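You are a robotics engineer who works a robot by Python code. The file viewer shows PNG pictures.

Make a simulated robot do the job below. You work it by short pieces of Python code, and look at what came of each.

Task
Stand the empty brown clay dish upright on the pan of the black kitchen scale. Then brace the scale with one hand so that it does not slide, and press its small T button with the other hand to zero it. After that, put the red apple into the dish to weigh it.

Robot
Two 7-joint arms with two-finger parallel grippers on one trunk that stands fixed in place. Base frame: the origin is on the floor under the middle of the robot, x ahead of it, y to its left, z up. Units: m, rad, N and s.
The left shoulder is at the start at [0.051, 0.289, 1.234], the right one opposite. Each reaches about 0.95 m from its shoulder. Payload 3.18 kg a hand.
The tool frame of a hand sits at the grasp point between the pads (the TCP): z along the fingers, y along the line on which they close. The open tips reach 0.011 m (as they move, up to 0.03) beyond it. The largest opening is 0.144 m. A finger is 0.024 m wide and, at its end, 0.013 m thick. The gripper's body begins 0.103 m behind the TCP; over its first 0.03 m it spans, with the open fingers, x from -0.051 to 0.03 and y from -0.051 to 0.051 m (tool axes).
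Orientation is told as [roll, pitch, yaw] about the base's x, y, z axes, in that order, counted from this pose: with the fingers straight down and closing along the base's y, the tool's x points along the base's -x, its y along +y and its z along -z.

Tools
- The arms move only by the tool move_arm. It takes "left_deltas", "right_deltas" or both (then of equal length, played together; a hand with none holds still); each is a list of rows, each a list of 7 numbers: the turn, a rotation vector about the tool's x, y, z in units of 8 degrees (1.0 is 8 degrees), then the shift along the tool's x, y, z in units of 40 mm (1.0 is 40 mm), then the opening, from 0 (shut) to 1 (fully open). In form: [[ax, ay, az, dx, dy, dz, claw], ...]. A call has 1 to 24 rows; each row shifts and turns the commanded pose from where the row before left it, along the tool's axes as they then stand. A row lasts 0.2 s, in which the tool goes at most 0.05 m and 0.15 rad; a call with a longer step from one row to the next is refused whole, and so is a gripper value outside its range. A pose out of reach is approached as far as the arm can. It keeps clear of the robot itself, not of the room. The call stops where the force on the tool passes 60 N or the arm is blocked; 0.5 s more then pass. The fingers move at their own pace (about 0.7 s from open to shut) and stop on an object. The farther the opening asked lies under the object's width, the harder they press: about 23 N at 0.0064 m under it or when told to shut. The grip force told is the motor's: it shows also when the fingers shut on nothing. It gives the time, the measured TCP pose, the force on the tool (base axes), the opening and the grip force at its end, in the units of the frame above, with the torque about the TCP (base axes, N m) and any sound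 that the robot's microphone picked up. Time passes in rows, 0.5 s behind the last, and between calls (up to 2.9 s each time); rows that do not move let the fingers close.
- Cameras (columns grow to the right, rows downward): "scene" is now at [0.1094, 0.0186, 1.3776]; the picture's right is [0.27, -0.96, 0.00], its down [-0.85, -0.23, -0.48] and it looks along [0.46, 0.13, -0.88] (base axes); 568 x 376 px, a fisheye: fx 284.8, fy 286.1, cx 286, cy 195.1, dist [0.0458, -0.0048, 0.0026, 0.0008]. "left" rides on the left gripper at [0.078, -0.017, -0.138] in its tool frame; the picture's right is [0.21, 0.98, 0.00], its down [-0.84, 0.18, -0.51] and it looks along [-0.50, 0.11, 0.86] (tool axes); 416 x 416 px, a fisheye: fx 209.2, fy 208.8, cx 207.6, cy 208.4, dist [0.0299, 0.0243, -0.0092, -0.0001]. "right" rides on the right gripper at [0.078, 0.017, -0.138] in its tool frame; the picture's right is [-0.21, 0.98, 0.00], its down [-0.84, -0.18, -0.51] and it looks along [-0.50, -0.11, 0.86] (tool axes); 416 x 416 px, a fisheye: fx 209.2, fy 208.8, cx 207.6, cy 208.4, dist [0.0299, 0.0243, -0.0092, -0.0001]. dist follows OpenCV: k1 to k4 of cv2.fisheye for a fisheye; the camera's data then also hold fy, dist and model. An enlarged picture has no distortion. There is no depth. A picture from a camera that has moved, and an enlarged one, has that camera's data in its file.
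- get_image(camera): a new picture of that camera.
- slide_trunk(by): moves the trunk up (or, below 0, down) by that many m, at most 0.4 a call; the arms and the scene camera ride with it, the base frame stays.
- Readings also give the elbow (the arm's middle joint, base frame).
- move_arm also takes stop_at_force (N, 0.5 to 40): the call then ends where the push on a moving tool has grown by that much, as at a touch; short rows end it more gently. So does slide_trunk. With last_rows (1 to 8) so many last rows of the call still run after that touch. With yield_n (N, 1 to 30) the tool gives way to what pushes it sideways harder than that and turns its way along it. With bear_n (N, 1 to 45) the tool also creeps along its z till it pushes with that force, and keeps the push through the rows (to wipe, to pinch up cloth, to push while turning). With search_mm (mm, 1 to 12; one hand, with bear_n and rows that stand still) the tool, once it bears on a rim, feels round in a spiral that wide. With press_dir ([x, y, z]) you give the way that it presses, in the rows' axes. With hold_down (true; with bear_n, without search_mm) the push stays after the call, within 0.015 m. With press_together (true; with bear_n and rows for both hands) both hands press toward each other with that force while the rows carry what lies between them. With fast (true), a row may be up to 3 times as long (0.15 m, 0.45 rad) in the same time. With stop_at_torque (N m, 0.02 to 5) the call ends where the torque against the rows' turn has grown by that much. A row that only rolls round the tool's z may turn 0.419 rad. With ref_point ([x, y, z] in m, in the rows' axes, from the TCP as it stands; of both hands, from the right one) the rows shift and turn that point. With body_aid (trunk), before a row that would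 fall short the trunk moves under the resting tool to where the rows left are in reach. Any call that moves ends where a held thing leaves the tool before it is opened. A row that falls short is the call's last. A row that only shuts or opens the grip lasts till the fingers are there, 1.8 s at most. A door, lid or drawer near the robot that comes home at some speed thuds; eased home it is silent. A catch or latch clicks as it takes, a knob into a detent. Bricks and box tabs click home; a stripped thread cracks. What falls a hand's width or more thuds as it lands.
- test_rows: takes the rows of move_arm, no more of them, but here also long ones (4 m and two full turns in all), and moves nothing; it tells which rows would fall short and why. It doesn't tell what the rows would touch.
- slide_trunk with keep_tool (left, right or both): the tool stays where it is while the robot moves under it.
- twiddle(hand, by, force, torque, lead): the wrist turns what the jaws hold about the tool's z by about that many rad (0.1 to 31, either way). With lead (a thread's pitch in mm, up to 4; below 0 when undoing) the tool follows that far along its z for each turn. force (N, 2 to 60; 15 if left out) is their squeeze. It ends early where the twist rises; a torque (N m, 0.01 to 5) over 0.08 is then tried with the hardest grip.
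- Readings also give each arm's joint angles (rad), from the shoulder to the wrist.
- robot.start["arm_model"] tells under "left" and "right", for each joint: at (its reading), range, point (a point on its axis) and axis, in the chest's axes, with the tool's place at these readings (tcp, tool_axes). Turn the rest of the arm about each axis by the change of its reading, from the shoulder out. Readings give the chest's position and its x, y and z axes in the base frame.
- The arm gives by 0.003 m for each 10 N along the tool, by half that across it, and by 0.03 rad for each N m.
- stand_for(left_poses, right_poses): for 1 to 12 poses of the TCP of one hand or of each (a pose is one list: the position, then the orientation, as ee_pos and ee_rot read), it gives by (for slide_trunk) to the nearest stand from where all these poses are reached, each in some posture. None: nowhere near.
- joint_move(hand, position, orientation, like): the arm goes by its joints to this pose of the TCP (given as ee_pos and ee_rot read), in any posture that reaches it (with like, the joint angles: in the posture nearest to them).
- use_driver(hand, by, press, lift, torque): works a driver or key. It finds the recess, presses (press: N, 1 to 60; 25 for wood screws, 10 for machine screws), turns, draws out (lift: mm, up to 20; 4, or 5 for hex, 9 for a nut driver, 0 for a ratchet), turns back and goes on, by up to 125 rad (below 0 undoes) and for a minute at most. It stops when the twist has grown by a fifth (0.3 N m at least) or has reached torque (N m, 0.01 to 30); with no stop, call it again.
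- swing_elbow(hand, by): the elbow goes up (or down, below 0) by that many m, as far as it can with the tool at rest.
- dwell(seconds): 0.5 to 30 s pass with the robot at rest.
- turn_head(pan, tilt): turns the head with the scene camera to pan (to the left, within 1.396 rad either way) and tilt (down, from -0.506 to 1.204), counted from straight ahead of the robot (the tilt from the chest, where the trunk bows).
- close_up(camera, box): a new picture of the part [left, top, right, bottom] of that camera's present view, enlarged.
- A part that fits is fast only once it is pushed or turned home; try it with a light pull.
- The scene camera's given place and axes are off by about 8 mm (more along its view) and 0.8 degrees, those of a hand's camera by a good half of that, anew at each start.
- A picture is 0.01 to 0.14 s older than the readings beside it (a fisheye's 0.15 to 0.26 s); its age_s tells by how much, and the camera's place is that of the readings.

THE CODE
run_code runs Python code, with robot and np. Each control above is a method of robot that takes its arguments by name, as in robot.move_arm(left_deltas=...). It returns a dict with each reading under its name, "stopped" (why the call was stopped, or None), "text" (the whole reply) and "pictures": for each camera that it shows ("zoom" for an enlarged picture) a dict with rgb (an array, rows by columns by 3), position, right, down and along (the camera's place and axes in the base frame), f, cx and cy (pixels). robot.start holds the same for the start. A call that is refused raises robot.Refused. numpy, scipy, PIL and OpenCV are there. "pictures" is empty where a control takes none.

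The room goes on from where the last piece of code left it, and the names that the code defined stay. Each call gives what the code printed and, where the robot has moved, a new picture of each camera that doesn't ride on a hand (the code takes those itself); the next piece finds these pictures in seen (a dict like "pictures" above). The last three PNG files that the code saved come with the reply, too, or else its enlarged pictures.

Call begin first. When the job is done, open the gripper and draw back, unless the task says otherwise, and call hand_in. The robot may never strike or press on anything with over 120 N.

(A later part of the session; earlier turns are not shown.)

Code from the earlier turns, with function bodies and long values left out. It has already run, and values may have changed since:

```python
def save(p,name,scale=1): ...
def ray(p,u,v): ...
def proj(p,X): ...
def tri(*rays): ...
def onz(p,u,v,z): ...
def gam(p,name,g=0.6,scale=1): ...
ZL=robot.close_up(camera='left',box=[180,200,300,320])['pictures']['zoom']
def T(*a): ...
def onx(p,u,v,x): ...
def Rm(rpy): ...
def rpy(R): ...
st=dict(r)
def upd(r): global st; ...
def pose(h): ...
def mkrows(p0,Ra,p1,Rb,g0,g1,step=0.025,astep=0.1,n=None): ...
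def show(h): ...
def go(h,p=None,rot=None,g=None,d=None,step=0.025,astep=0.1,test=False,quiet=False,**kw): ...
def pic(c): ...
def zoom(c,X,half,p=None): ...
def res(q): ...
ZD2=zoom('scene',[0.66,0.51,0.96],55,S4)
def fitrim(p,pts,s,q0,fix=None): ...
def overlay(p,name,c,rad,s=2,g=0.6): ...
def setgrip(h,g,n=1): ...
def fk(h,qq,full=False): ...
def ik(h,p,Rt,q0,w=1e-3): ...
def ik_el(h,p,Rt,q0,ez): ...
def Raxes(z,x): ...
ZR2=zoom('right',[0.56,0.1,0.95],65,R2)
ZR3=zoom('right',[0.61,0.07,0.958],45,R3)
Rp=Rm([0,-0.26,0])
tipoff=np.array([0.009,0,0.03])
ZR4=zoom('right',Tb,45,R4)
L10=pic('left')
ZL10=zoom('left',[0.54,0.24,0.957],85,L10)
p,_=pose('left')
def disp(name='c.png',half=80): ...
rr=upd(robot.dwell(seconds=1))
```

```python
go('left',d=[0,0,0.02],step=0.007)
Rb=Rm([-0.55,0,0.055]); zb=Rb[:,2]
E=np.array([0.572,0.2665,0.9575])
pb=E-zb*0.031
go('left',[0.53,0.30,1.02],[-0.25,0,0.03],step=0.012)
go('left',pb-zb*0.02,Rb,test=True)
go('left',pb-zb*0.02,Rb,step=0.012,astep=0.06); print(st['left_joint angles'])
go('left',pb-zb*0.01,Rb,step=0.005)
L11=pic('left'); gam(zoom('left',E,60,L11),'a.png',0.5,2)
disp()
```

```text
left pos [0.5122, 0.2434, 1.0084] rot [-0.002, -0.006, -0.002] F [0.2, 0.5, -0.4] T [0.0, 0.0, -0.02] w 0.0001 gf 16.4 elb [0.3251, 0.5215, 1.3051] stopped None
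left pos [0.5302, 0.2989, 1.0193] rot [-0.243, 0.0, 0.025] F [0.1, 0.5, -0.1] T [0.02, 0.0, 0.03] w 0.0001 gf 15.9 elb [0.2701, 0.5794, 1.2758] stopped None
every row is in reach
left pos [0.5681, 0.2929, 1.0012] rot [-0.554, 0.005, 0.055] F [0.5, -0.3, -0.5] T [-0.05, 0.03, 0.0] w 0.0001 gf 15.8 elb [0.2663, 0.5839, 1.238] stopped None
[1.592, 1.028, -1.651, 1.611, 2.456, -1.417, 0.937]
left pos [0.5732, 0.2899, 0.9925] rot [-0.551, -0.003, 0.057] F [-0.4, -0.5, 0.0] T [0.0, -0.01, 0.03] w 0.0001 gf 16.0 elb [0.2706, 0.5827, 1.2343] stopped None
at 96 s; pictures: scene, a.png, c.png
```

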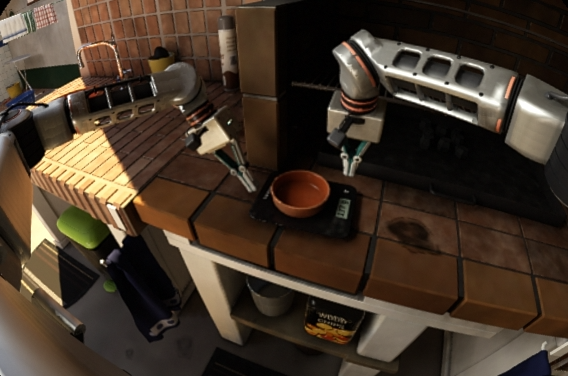

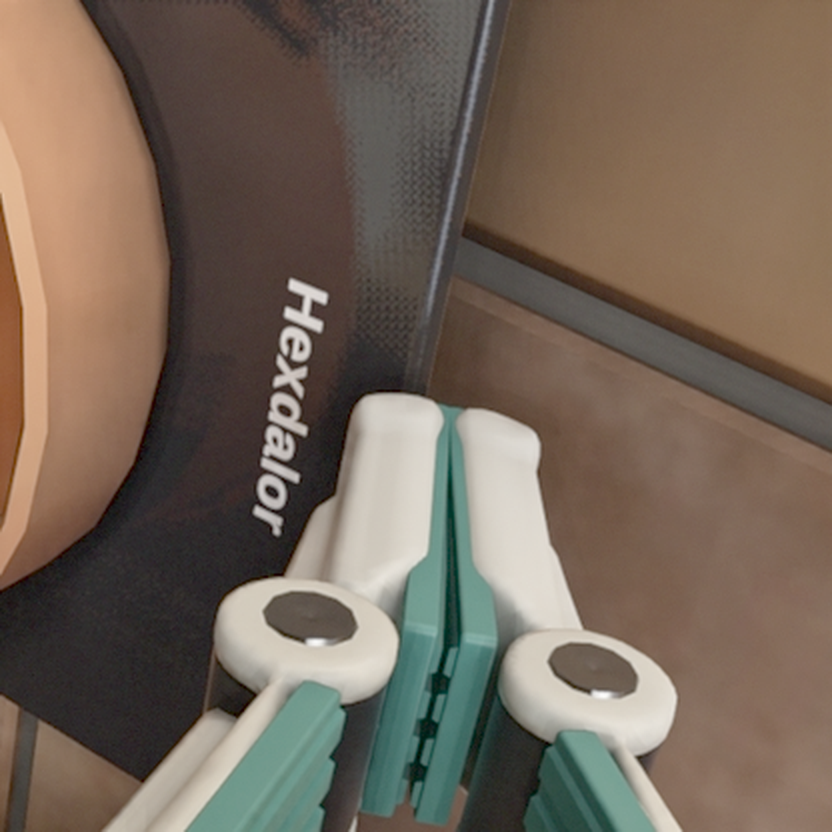

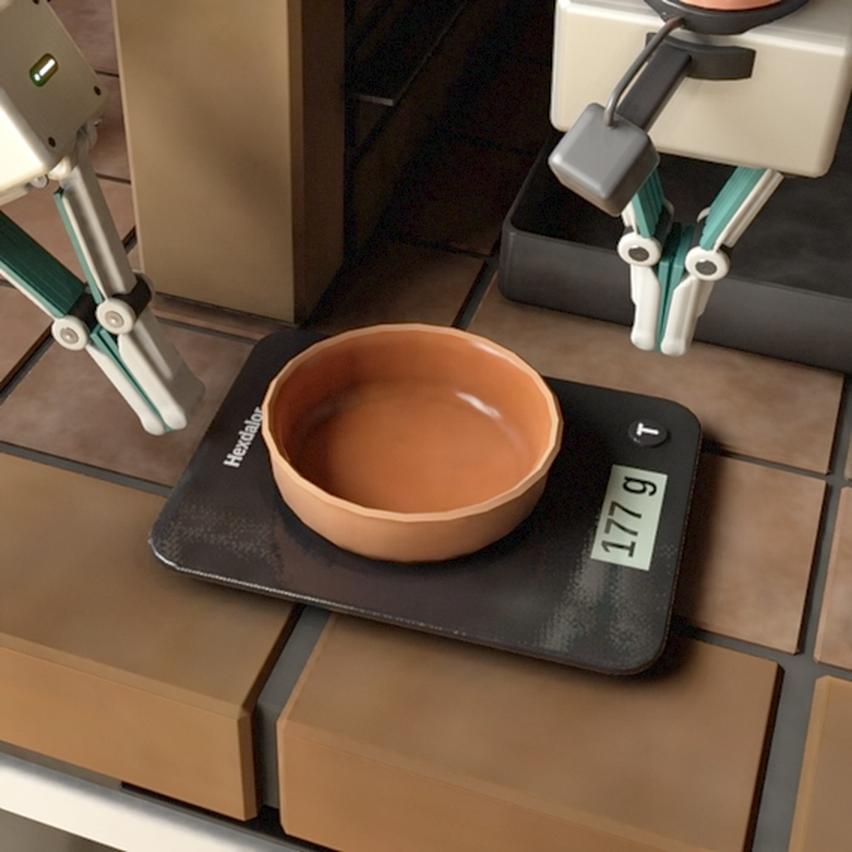

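```python
go('left',d=-Rb[:,1]*0.002+zb*0.002,step=0.002)
go('left',d=zb*0.016,step=0.001,stop_at_force=2.5)
rr=upd(robot.move_arm(left_deltas=[[0,0,0,0,0,0,0]]*10,bear_n=4,hold_down=True)); show('left')
rr=upd(robot.dwell(seconds=1)); print(rr['left_mean force']); show('left')
L11=pic('left'); gam(zoom('left',E,60,L11),'a.png',0.5,2)
disp()
```

```text
left pos [0.5721, 0.2876, 0.9929] rot [-0.551, -0.003, 0.057] F [0.0, -0.4, 0.3] T [-0.02, 0.02, 0.02] w 0.0001 gf 17.0 elb [0.27, 0.5819, 1.2314] stopped None
left pos [0.574, 0.2817, 0.9846] rot [-0.551, -0.003, 0.057] F [-0.4, 0.6, -0.2] T [0.02, 0.0, 0.04] w 0.0001 gf 16.3 elb [0.2739, 0.5811, 1.2321] stopped stopped in row 12 (left hand): the force on the tool changed by as much as was asked; the commanded pose now lies on the row's line, as far along as the tool got
left pos [0.5723, 0.2823, 0.9829] rot [-0.548, -0.007, 0.058] F [-0.4, 4.1, 1.2] T [0.07, 0.01, 0.05] w 0.0001 gf 16.6 elb [0.2697, 0.5771, 1.2276] stopped None
[-0.03, 4.4, 1.92]
left pos [0.5723, 0.2823, 0.9829] rot [-0.548, -0.007, 0.058] F [-0.5, 4.3, 1.8] T [0.05, -0.04, 0.07] w 0.0001 gf 16.2 elb [0.2697, 0.5771, 1.2276] stopped None
at 103 s; pictures: scene, a.png, c.png
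```

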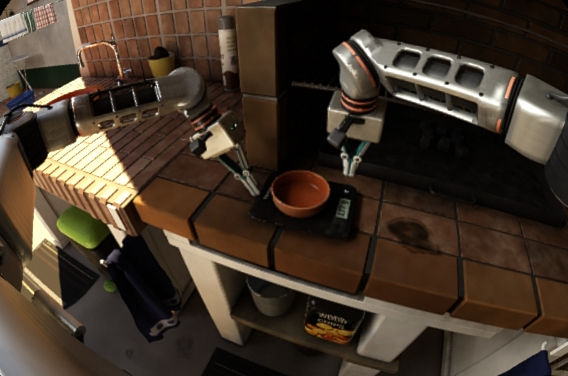

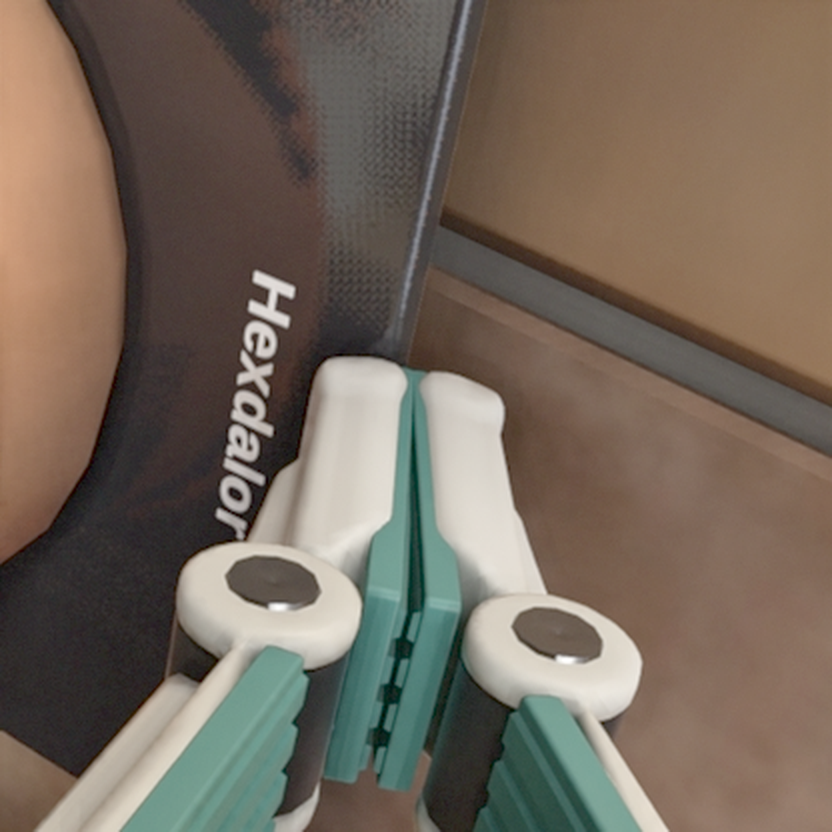

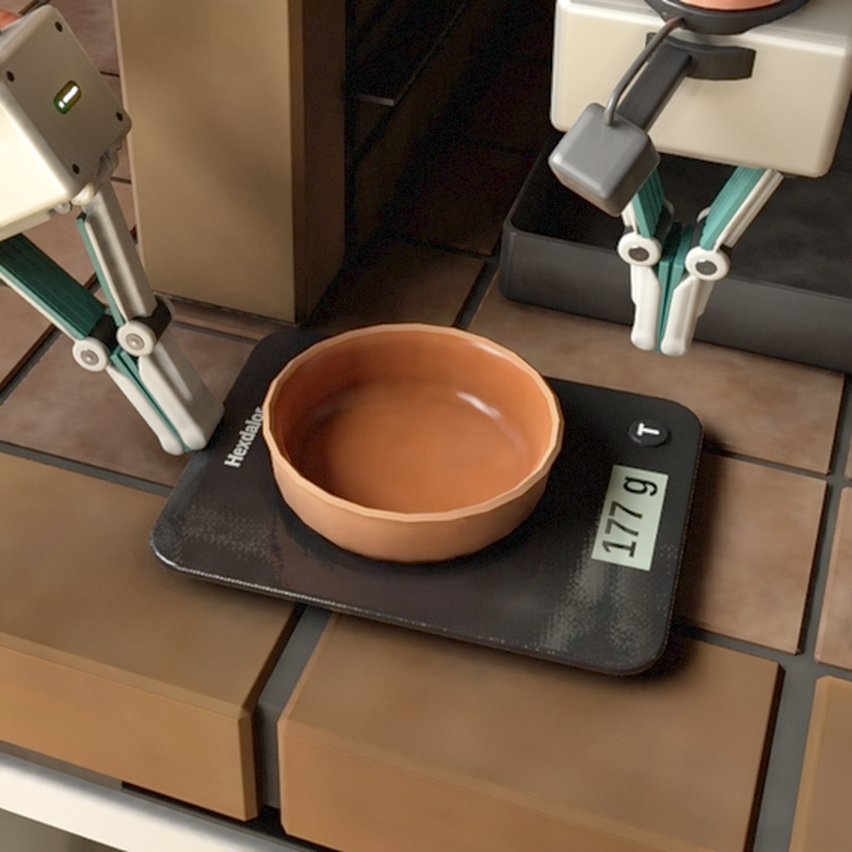

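```python
Tb=onz(ZR4,402/2,430/2,0.961); print(Tb)
pp=Tb-Rp@tipoff
go('right',pp+[0,0,0.012],Rp,step=0.008); show('left')
R5=pic('right'); ZR5=zoom('right',Tb,35,R5); gam(ZR5,'a.png',0.5,2)
ZS5=zoom('scene',Tb+[0,0,0.01],30); gam(ZS5,'b.png',0.5,1.5)
disp()
```

```text
[0.6413 0.0734 0.961 ]
right pos [0.6408, 0.0741, 1.0049] rot [-0.001, -0.258, -0.001] F [-0.6, -1.3, -0.2] T [0.02, 0.0, 0.05] w 0.0 gf 17.1 elb [0.4062, -0.2163, 1.2829] stopped None
left pos [0.5723, 0.2823, 0.9829] rot [-0.548, -0.007, 0.058] F [0.0, 3.5, 2.2] T [0.08, 0.0, 0.04] w 0.0001 gf 16.7 elb [0.2697, 0.5771, 1.2276] stopped None
at 104 s; pictures: scene, a.png, b.png, c.png
```

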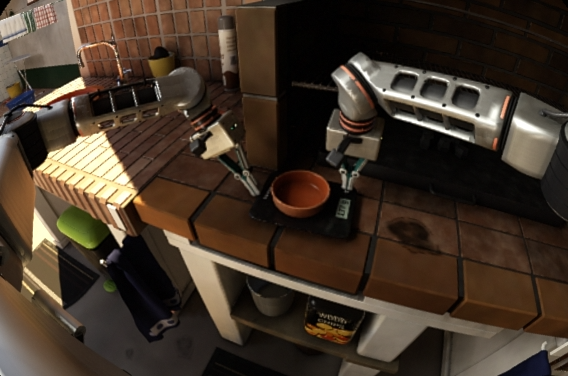

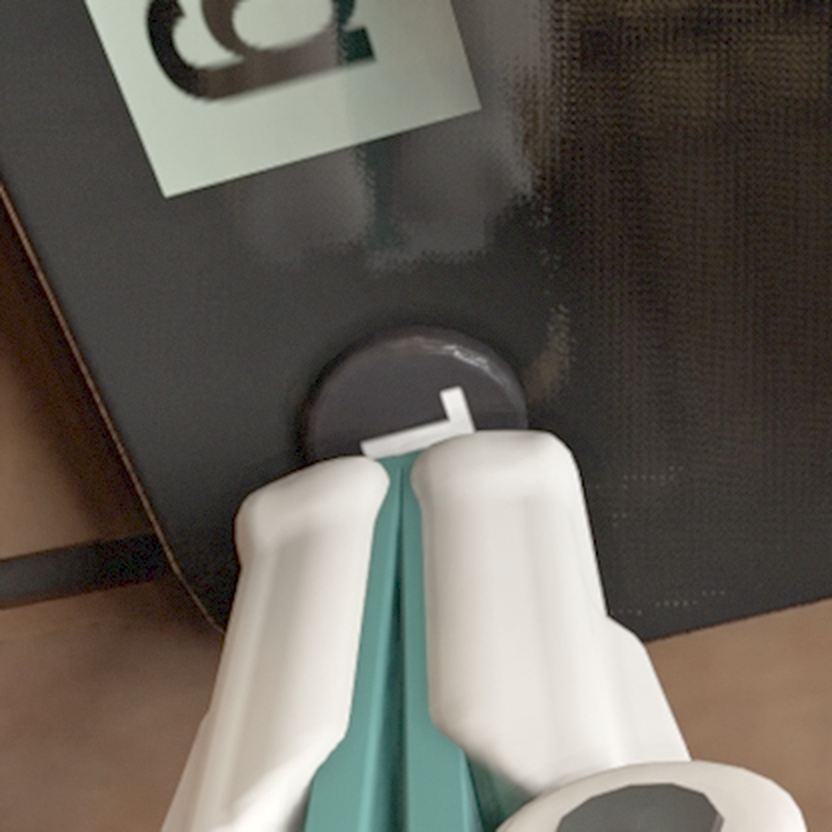

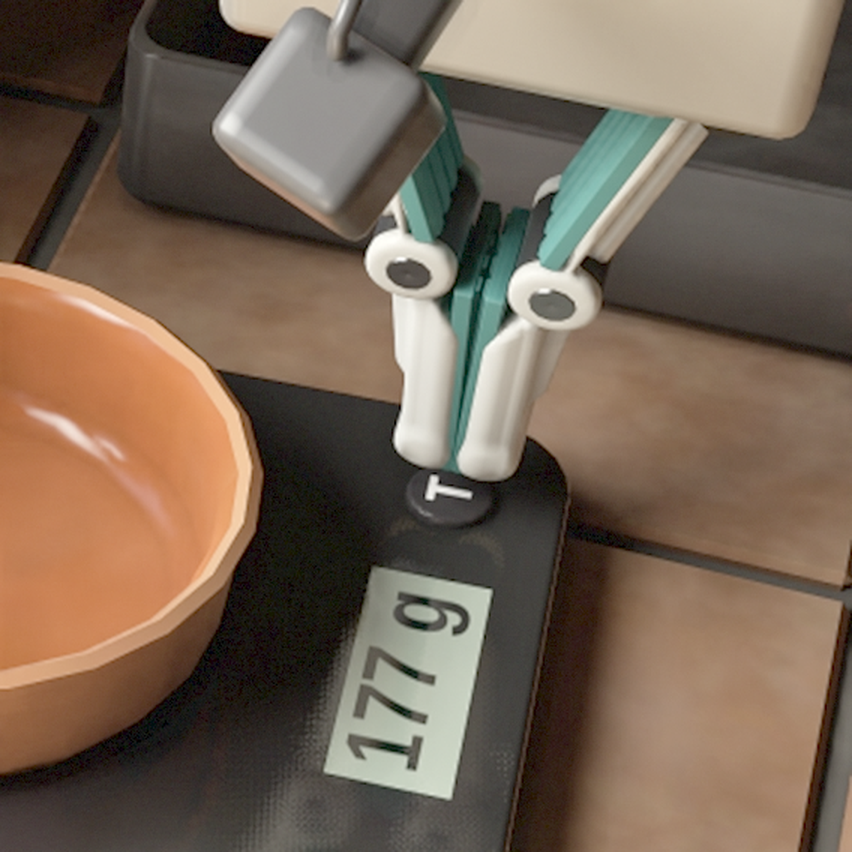

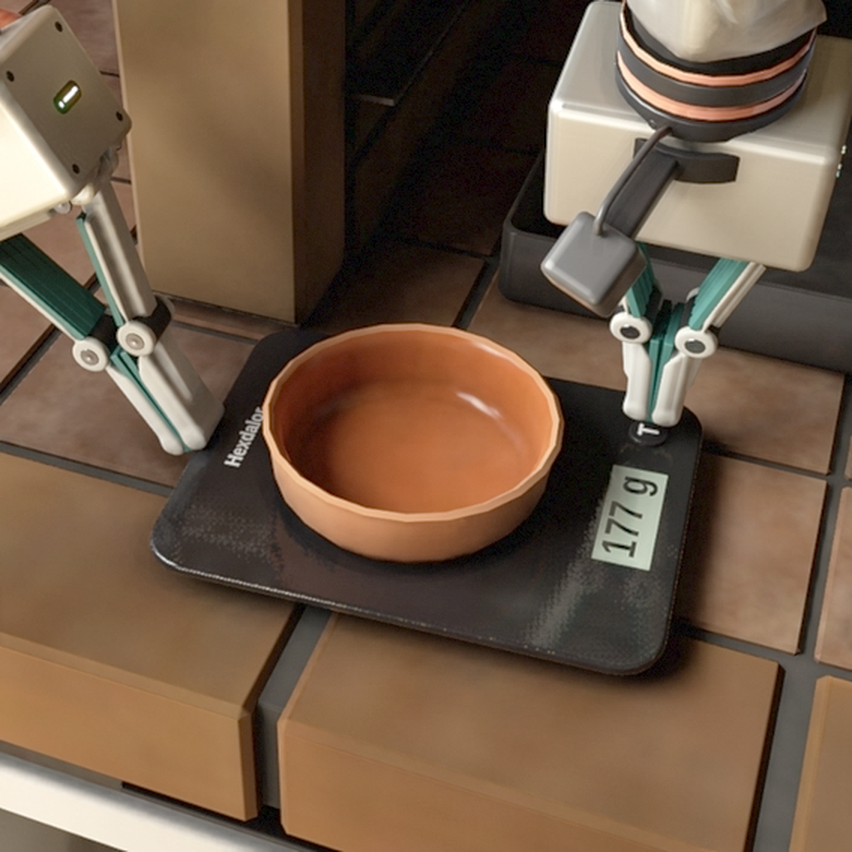

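```python
_,Rr=pose('right')
dn=Rr.T@np.array([0,0,-0.001])/0.04; up=Rr.T@np.array([0,0,0.005])/0.04
rows=[[0,0,0,*map(float,dn),0]]*19+[[0,0,0,*map(float,up),0]]*4
rr=upd(robot.move_arm(right_deltas=rows,stop_at_force=5,last_rows=4)); print(rr['text'])
disp('a.png')
rr=upd(robot.dwell(seconds=2)); print(rr['left_mean force'])
disp()
```

```text
clock: 109.1
left_ee_pos: [0.5723, 0.2821, 0.9827]
left_ee_rot: [-0.548, -0.007, 0.058]
left_wrist_force: [-1.5, 4.3, 1.8]
left_still pressing with: 4
left_ft_torque: [0.04, -0.03, 0.07]
left_grip_width: 0.0001
left_grip_force: 16.4
left_joint angles: [1.557, 1.004, -1.649, 1.616, 2.398, -1.36, 0.934]
left_elbow: [0.2748, 0.5787, 1.2314]
right_ee_pos: [0.6412, 0.0739, 1.0107]
right_ee_rot: [-0.001, -0.258, -0.001]
right_wrist_force: [0.1, -0.2, 0.0]
right_ft_torque: [0.01, 0.0, 0.0]
right_grip_width: 0.0
right_grip_force: 16.8
right_joint angles: [1.742, -0.12, -1.806, 1.038, -2.005, 1.588, -2.447]
right_elbow: [0.404, -0.2139, 1.2874]
right joints allow a turn about the tool's z of: [5.76, -0.524]
a touch in row 16; it went on from row 20
trunk travel left (down, up): [-0.315, 0.054]
chest position: [0.0305, 0.0004, 1.2353]
chest axes: [[1.0, 0.0, -0.0042], [0.0, 1.0, -0.0003], [0.0042, 0.0003, 1.0]]
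head pan, tilt: [0.351, 0.749]
heard: click
[-0.23, 4.4, 1.92]
at 111 s; pictures: scene, a.png, c.png
```

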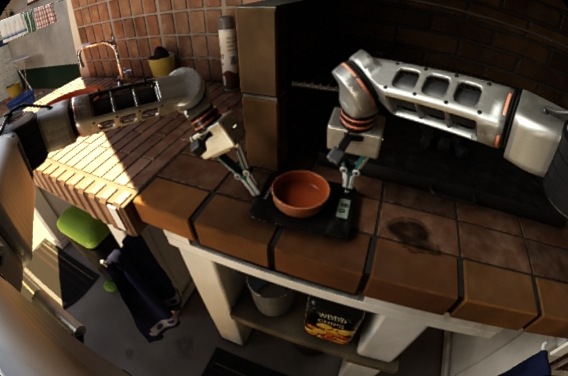

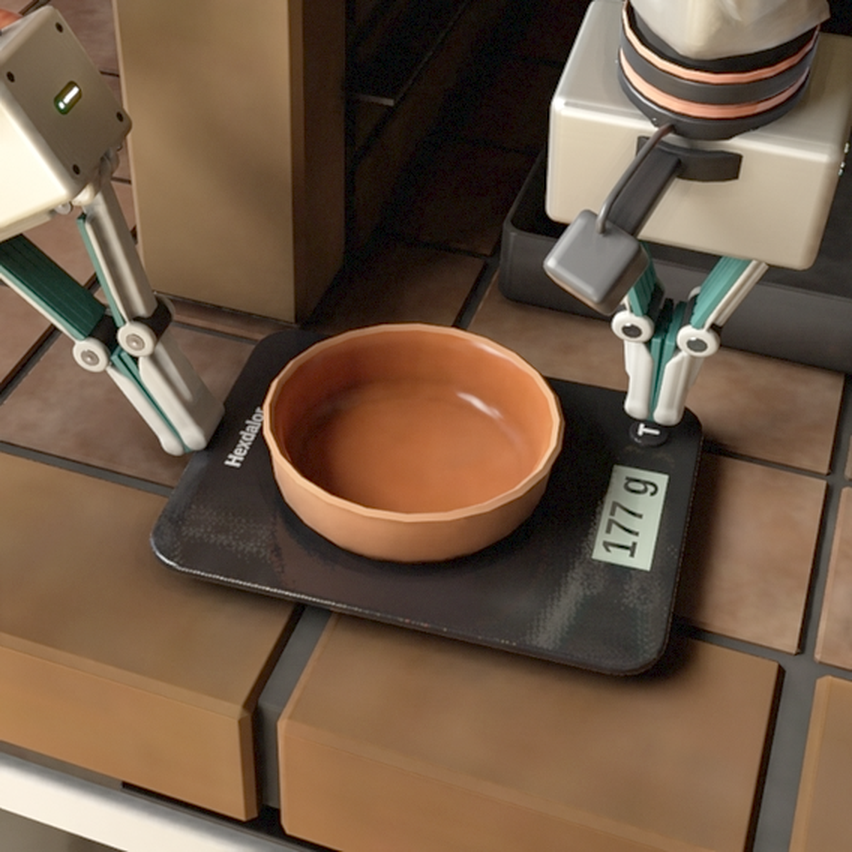

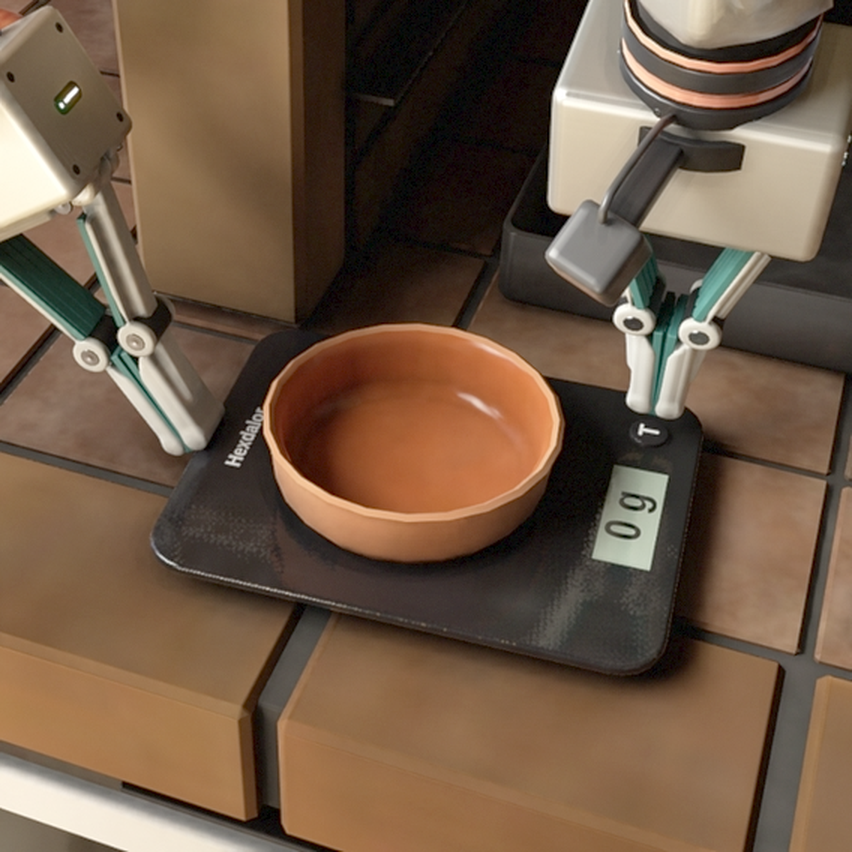

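```python
go('right',d=[-0.01,-0.01,0.05],step=0.012)
go('right',[0.46,-0.14,1.13],[0,0,0],step=0.025)
setgrip('right',1.0,1)
go('left',d=-zb*0.02+[0,0.005,0],step=0.005)
go('left',[0.55,0.36,1.06],[-0.2,0,0],step=0.02)
rr=upd(robot.dwell(seconds=1.5))
disp()
Ra=Rm([0,-0.6,0])
go('left',[0.64,0.51,1.08],Ra,g=1.0,test=True)
go('left',[0.56,0.50,1.08],[0,-0.3,0],g=1.0,step=0.02)
go('left',[0.66,0.51,1.07],Ra,step=0.02); print(st['left_joint angles'])
LA1=pic('left'); gam(LA1,'a.png',0.6,2)
ZA1=zoom('left',[0.80,0.51,0.98],50,LA1); gam(ZA1,'b.png',0.6,2)
go('left',[0.80,0.51,0.99],Ra,test=True)
```

```text
right pos [0.6309, 0.0642, 1.0611] rot [-0.001, -0.258, -0.001] F [0.3, -0.4, 0.0] T [0.01, 0.0, -0.02] w 0.0 gf 16.5 elb [0.4034, -0.2259, 1.3234] stopped None
right pos [0.4574, -0.1414, 1.1299] rot [0.006, -0.007, 0.003] F [-0.4, 0.0, 0.7] T [0.02, 0.0, -0.01] w 0.0 gf 16.5 elb [0.3419, -0.4591, 1.376] stopped None
right pos [0.4587, -0.1428, 1.1298] rot [0.002, -0.003, 0.003] F [-0.7, -0.4, 0.1] T [-0.01, 0.01, -0.01] w 0.144 gf 0.0 elb [0.341, -0.4596, 1.3774] stopped None
left pos [0.5731, 0.2933, 0.9983] rot [-0.552, -0.007, 0.055] F [-0.4, -0.1, -0.5] T [-0.01, 0.01, 0.02] w 0.0001 gf 16.2 elb [0.2674, 0.582, 1.2312] stopped None
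left pos [0.5486, 0.3623, 1.06] rot [-0.196, 0.004, 0.003] F [-0.3, -0.9, 0.1] T [-0.01, 0.01, -0.02] w 0.0001 gf 16.4 elb [0.2618, 0.5843, 1.2861] stopped None
every row is in reach
left pos [0.5599, 0.5012, 1.0805] rot [0.0, -0.302, -0.001] F [-0.5, -0.7, -0.5] T [0.06, -0.04, 0.01] w 0.1442 gf 0.0 elb [0.18, 0.6285, 1.2649] stopped None
left pos [0.6597, 0.509, 1.0707] rot [-0.001, -0.597, 0.001] F [-0.4, 0.2, -0.4] T [0.01, 0.03, -0.02] w 0.1442 gf 0.0 elb [0.2037, 0.621, 1.2551] stopped None
[1.723, 1.227, -1.637, 1.662, 1.721, -1.297, 0.853]
every row is in reach
at 124 s; pictures: scene, c.png, a.png, b.png
```

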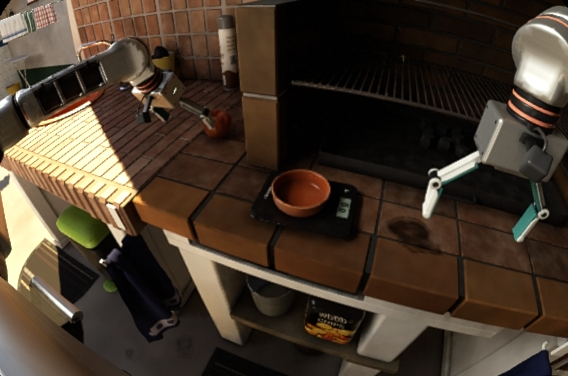

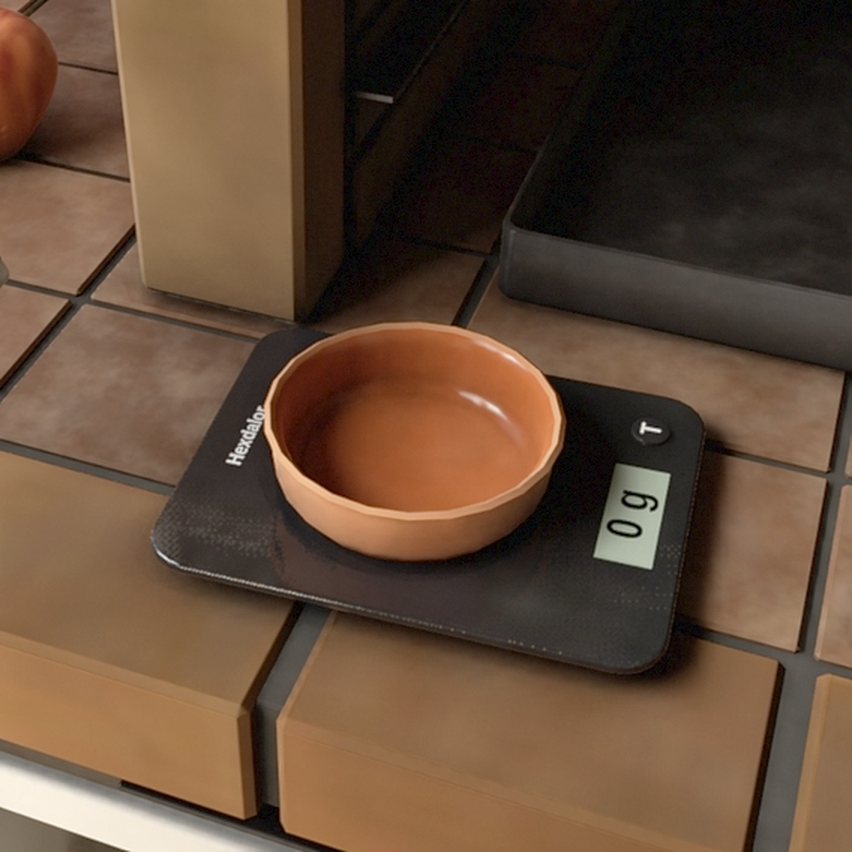

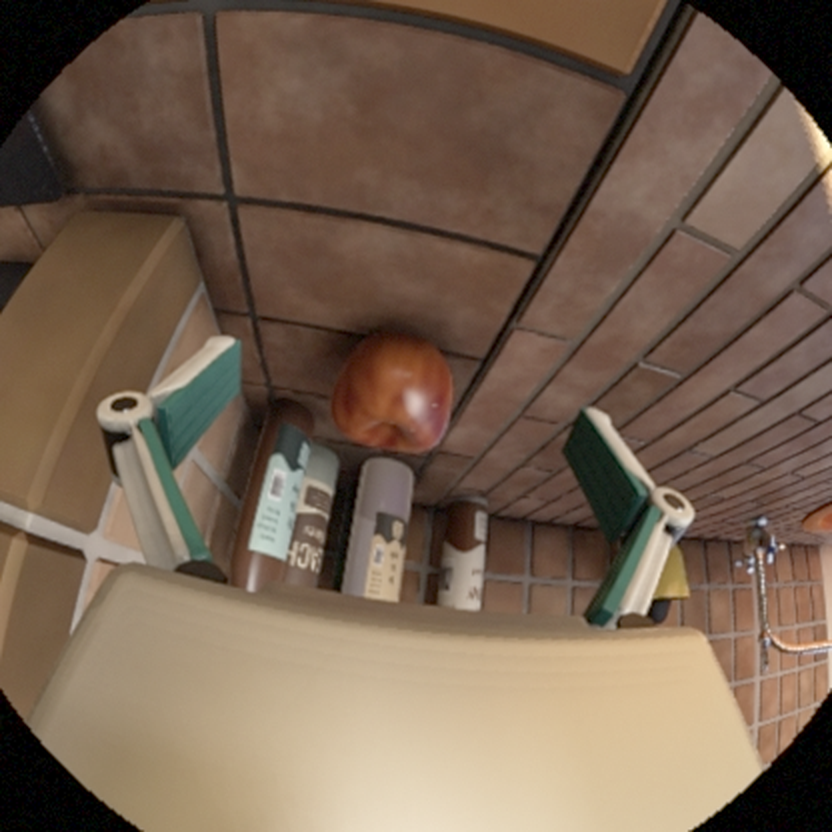

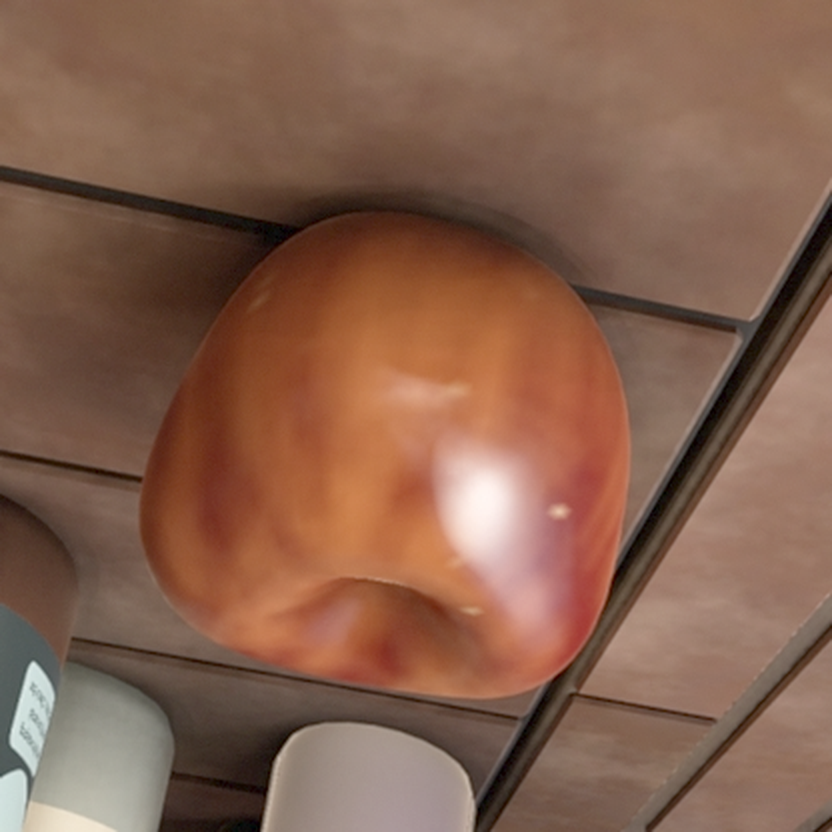

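```python
print('spot',T((ZA1,560,511,2),(ZD2,543,260,1.5)),T((ZA1,560,511,2),(ZL,262,460,1.5)))
C,e=T((ZA1,392,465,2),(ZD2,637,280,1.5)); print('centre',C,e)
o,d1=ray(ZA1,141/2,500/2); _,d2=ray(ZA1,622/2,560/2); print('width',np.linalg.norm(C-o)*np.linalg.norm(d1-d2))
o,d1=ray(ZD2,536/1.5,265/1.5); _,d2=ray(ZD2,736/1.5,262/1.5); print('width',np.linalg.norm(C-o)*np.linalg.norm(d1-d2))
print('top',T((ZA1,380,615,2),(ZD2,612,203,1.5)))
print('bottles',[onz(LA1,u/2,v/2,0.938) for u,v in [(295,400),(325,445),(388,458),(468,497)]])
go('left',[0.735,0.51,1.065],Ra,step=0.015)
LA2=pic('left'); gam(LA2,'a.png',0.6,2)
ZA2=zoom('left',C,60,LA2); gam(ZA2,'b.png',0.6,2)
```

```text
spot (array([0.7705, 0.5337, 0.9996]), array([0.007, 0.007])) (array([0.7478, 0.529 , 1.0179]), array([0.002, 0.002]))
centre [0.7978 0.5046 0.9816] [0.0073 0.0073]
width 0.09316723742746061
width 0.0897136331107373
top (array([0.7906, 0.5063, 1.0195]), array([0.0045, 0.0045]))
bottles [array([0.9508, 0.4031, 0.938 ]), array([1.0813, 0.4354, 0.938 ]), array([1.0884, 0.5277, 0.938 ]), array([1.2246, 0.6892, 0.938 ])]
left pos [0.7369, 0.5096, 1.0634] rot [0.002, -0.601, 0.001] F [0.6, 0.0, -0.2] T [0.01, 0.0, -0.05] w 0.1442 gf 0.0 elb [0.2654, 0.5858, 1.2557] stopped None
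at 126 s; pictures: scene, a.png, b.png
```

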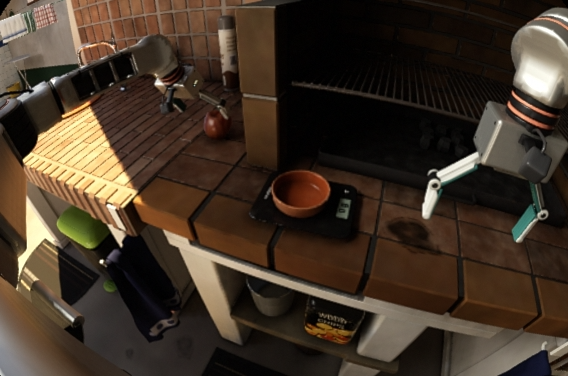

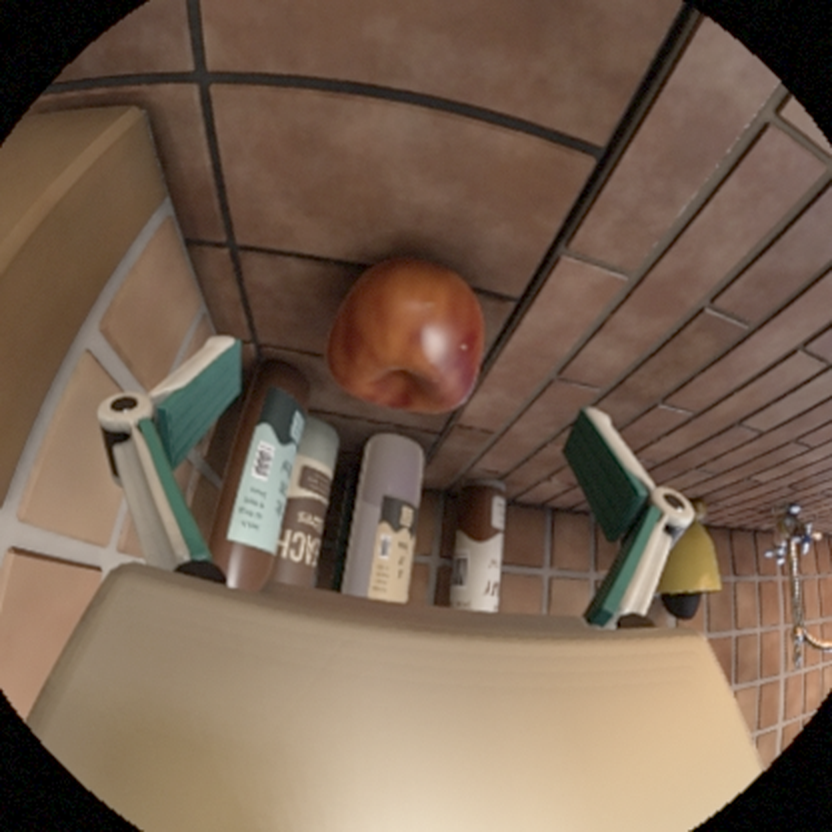

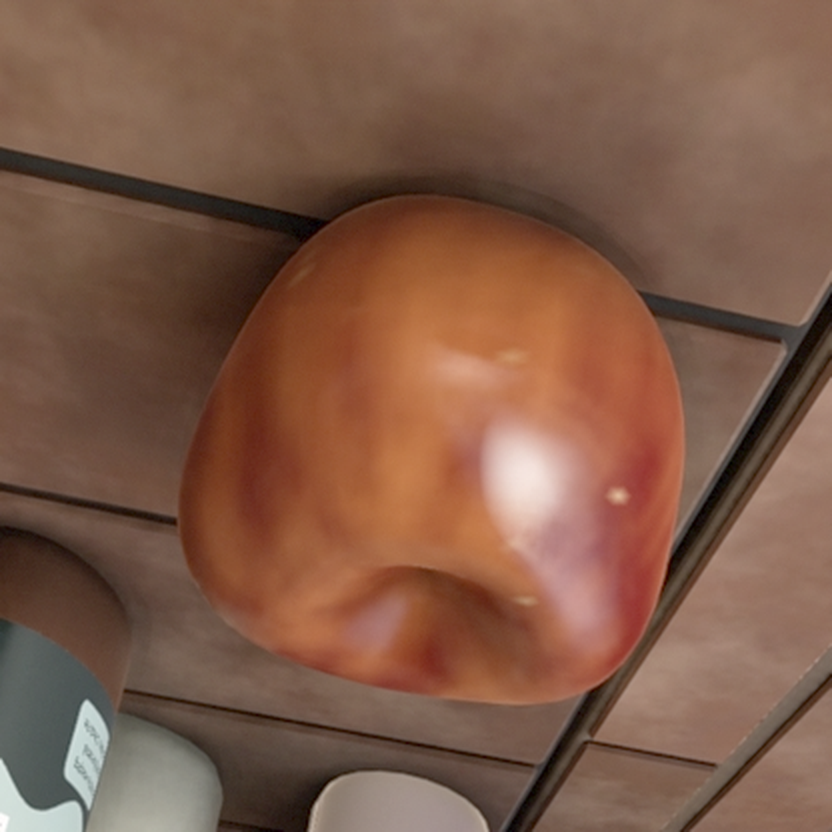

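```python
print('spot',T((ZA1,560,511,2),(ZA2,618,495,2)),T((ZA1,470,610,2),(ZA2,525,601,2)))
C2,e=T((ZA1,392,465,2),(ZA2,438,458,2)); print('centre',C2,e)
o,d1=ray(ZA2,180/2,500/2); _,d2=ray(ZA2,675/2,550/2); print('width',np.linalg.norm(C2-o)*np.linalg.norm(d1-d2))
print('top',T((ZA1,380,615,2),(ZA2,425,612,2)))
for z in (0.982,0.99): print(onz(ZA2,438/2,458/2,z),onz(ZA1,392/2,465/2,z))
print('ctr',T((ZA1,745,327,2),(ZA2,793,335,2)))
```

```text
spot (array([0.7484, 0.5307, 1.0192]), array([0.0002, 0.0002])) (array([0.7535, 0.5193, 1.0367]), array([0.0005, 0.0005]))
centre [0.7614 0.5042 1.0096] [0.0007 0.0007]
width 0.07693742908650655
top (array([0.7639, 0.5061, 1.0357]), array([0.0005, 0.0005]))
[0.7989 0.5072 0.982 ] [0.8124 0.5061 0.982 ]
[0.788  0.5065 0.99  ] [0.7976 0.5054 0.99  ]
ctr (array([0.7644, 0.5639, 0.966 ]), array([0.0001, 0.0001]))
at 126 s; pictures: none, as the robot has not moved
```

```python
upd(robot.dwell(seconds=0.7))
ZA3=zoom('left',C,60); gam(ZA3,'a.png',0.6,2)
go('left',[0.775,0.51,1.09],Rm([0,-0.45,0]),step=0.012); print(st['left_joint angles'])
upd(robot.dwell(seconds=0.7))
ZA4=zoom('left',C,60); gam(ZA4,'b.png',0.6,2)
ZA5=zoom('scene',C,30); gam(ZA5,'c.png',0.6,1.5)
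```

```text
left pos [0.7753, 0.5085, 1.0919] rot [0.0, -0.451, -0.004] F [-0.3, -0.5, 1.3] T [0.01, 0.03, 0.0] w 0.1442 gf 0.0 elb [0.3326, 0.5202, 1.2739] stopped None
[1.717, 0.77, -1.593, 0.894, 1.976, -1.48, 0.557]
at 129 s; pictures: scene, a.png, b.png, c.png
```

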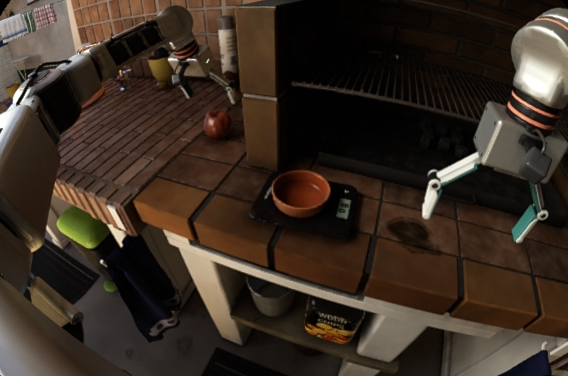

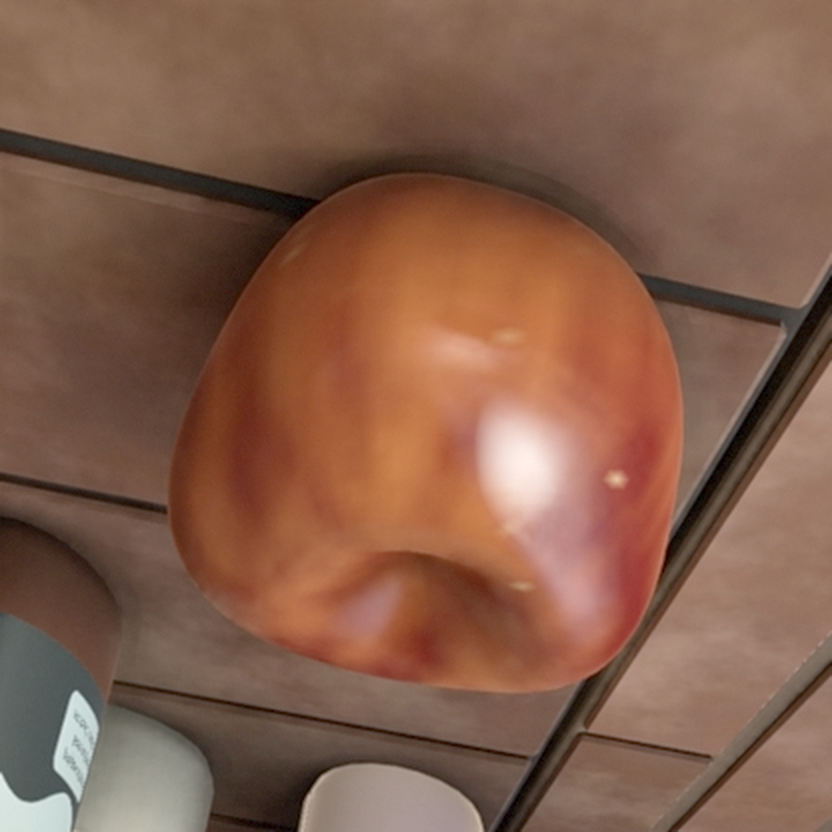

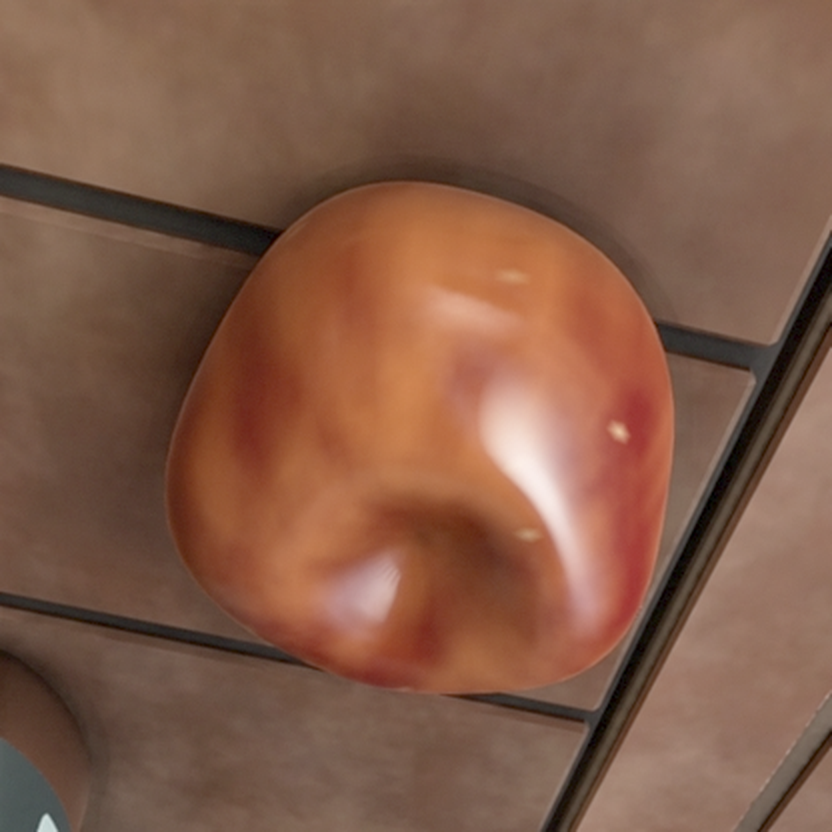

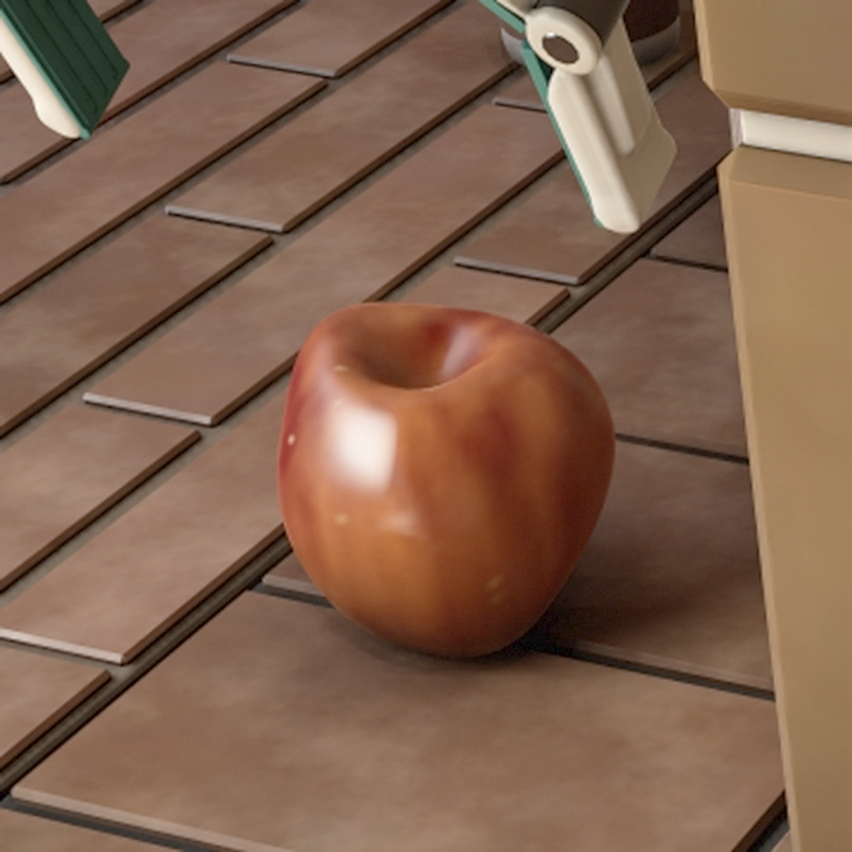

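```python
print('tile',T((ZA3,785,324,2),(ZA4,755,373,2)),T((ZA3,530,755,2),(ZA4,596,710,2)))
print('spot',T((ZA3,617,479,2),(ZA4,619,432,2)),T((ZA3,521,586,2),(ZA4,527,535,2)),T((ZA4,619,432,2),(ZA5,292,440,1.5)))
print('centre',T((ZA3,430,440,2),(ZA4,422,440,2)),T((ZA4,422,440,2),(ZA5,445,475,1.5)))
for z in (0.98,0.99): print(onz(ZA3,430/2,440/2,z),onz(ZA4,422/2,440/2,z))
```

```text
tile (array([0.7909, 0.5742, 0.937 ]), array([0.0001, 0.0001])) (array([0.7852, 0.5331, 1.0469]), array([0.0041, 0.0041]))
spot (array([0.7678, 0.5356, 1.0013]), array([0.0002, 0.0002])) (array([0.7782, 0.5232, 1.0189]), array([0.0002, 0.0002])) (array([0.7775, 0.5391, 0.9867]), array([0.0003, 0.0003]))
centre (array([0.7903, 0.505 , 0.9843]), array([0.0003, 0.0003])) (array([0.798 , 0.506 , 0.9725]), array([0.001, 0.001]))
[0.796  0.5057 0.98  ] [0.7934 0.505  0.98  ]
[0.7826 0.5049 0.99  ] [0.786  0.5043 0.99  ]
at 129 s; pictures: none, as the robot has not moved
```

```python
Ra=Rm([0,-0.45,0]); za=Ra[:,2]
pa=np.array([0.787,0.5065,1.001])
go('left',pa,Ra,test=True)
go('left',pa-za*0.055,Ra,step=0.012)
upd(robot.dwell(seconds=0.5))
ZA6=zoom('left',C,80); overlay(ZA6,'a.png',[0.791,0.505,0.99],0.044)
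```

```text
every row is in reach
left pos [0.7641, 0.5071, 1.0505] rot [0.002, -0.452, -0.004] F [0.2, 0.3, -1.1] T [0.01, 0.01, -0.01] w 0.1442 gf 0.0 elb [0.3179, 0.5376, 1.2591] stopped None
at 130 s; pictures: scene, a.png
```

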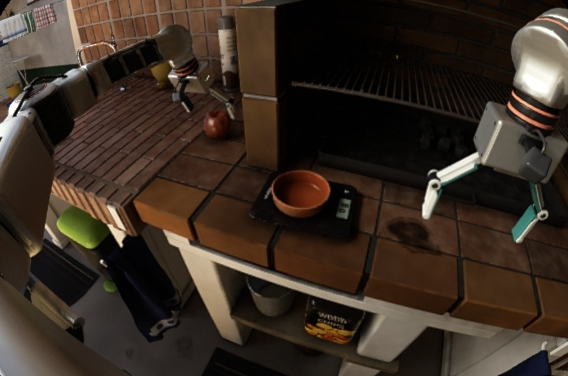

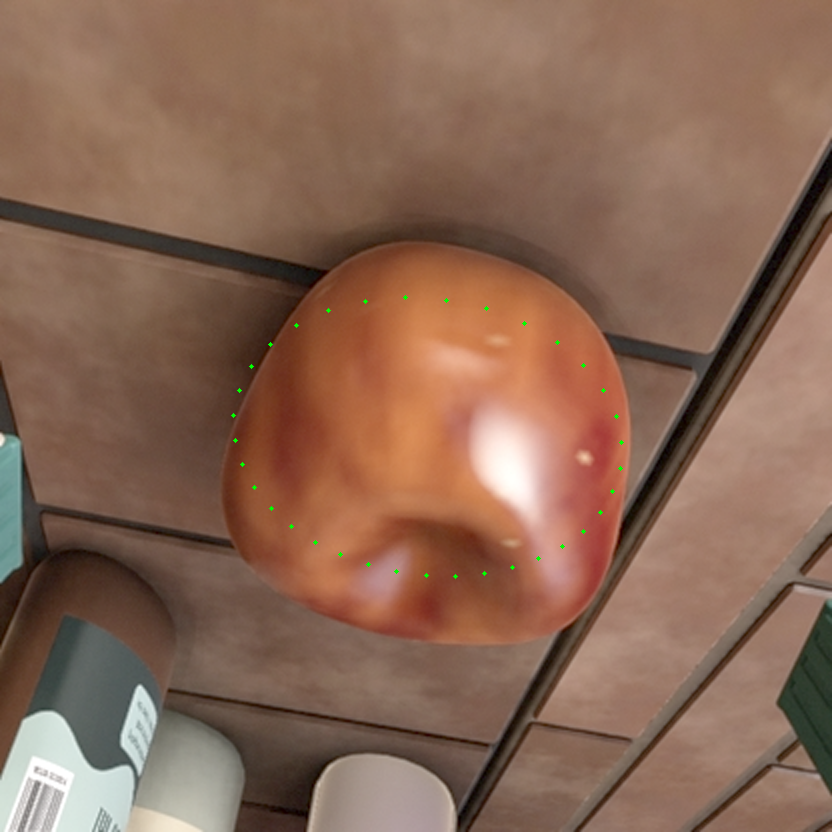

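```python
go('left',pa+[0.002,0,0],Ra,step=0.005,stop_at_force=5)
gam(pic('left'),'a.png',0.6,2)
setgrip('left',0.70,2); setgrip('left',0.52,3)
gam(pic('left'),'b.png',0.6,2)
gam(zoom('scene',C,35),'c.png',0.6,1.5)
```

```text
left pos [0.7881, 0.5067, 1.0008] rot [-0.001, -0.445, 0.008] F [-0.8, -0.7, 0.8] T [0.02, 0.01, 0.03] w 0.1442 gf 0.1 elb [0.3429, 0.5084, 1.2371] stopped None
left pos [0.7884, 0.5068, 1.0005] rot [-0.001, -0.443, 0.008] F [-0.2, -0.3, -0.6] T [0.0, 0.02, 0.02] w 0.1006 gf 0.0 elb [0.3429, 0.5084, 1.2371] stopped None
left pos [0.7883, 0.5071, 1.0009] rot [-0.002, -0.443, 0.005] F [0.2, 0.2, 0.3] T [0.06, -0.02, 0.0] w 0.0845 gf 19.3 elb [0.3429, 0.5084, 1.2371] stopped None
at 135 s; pictures: scene, a.png, b.png, c.png
```

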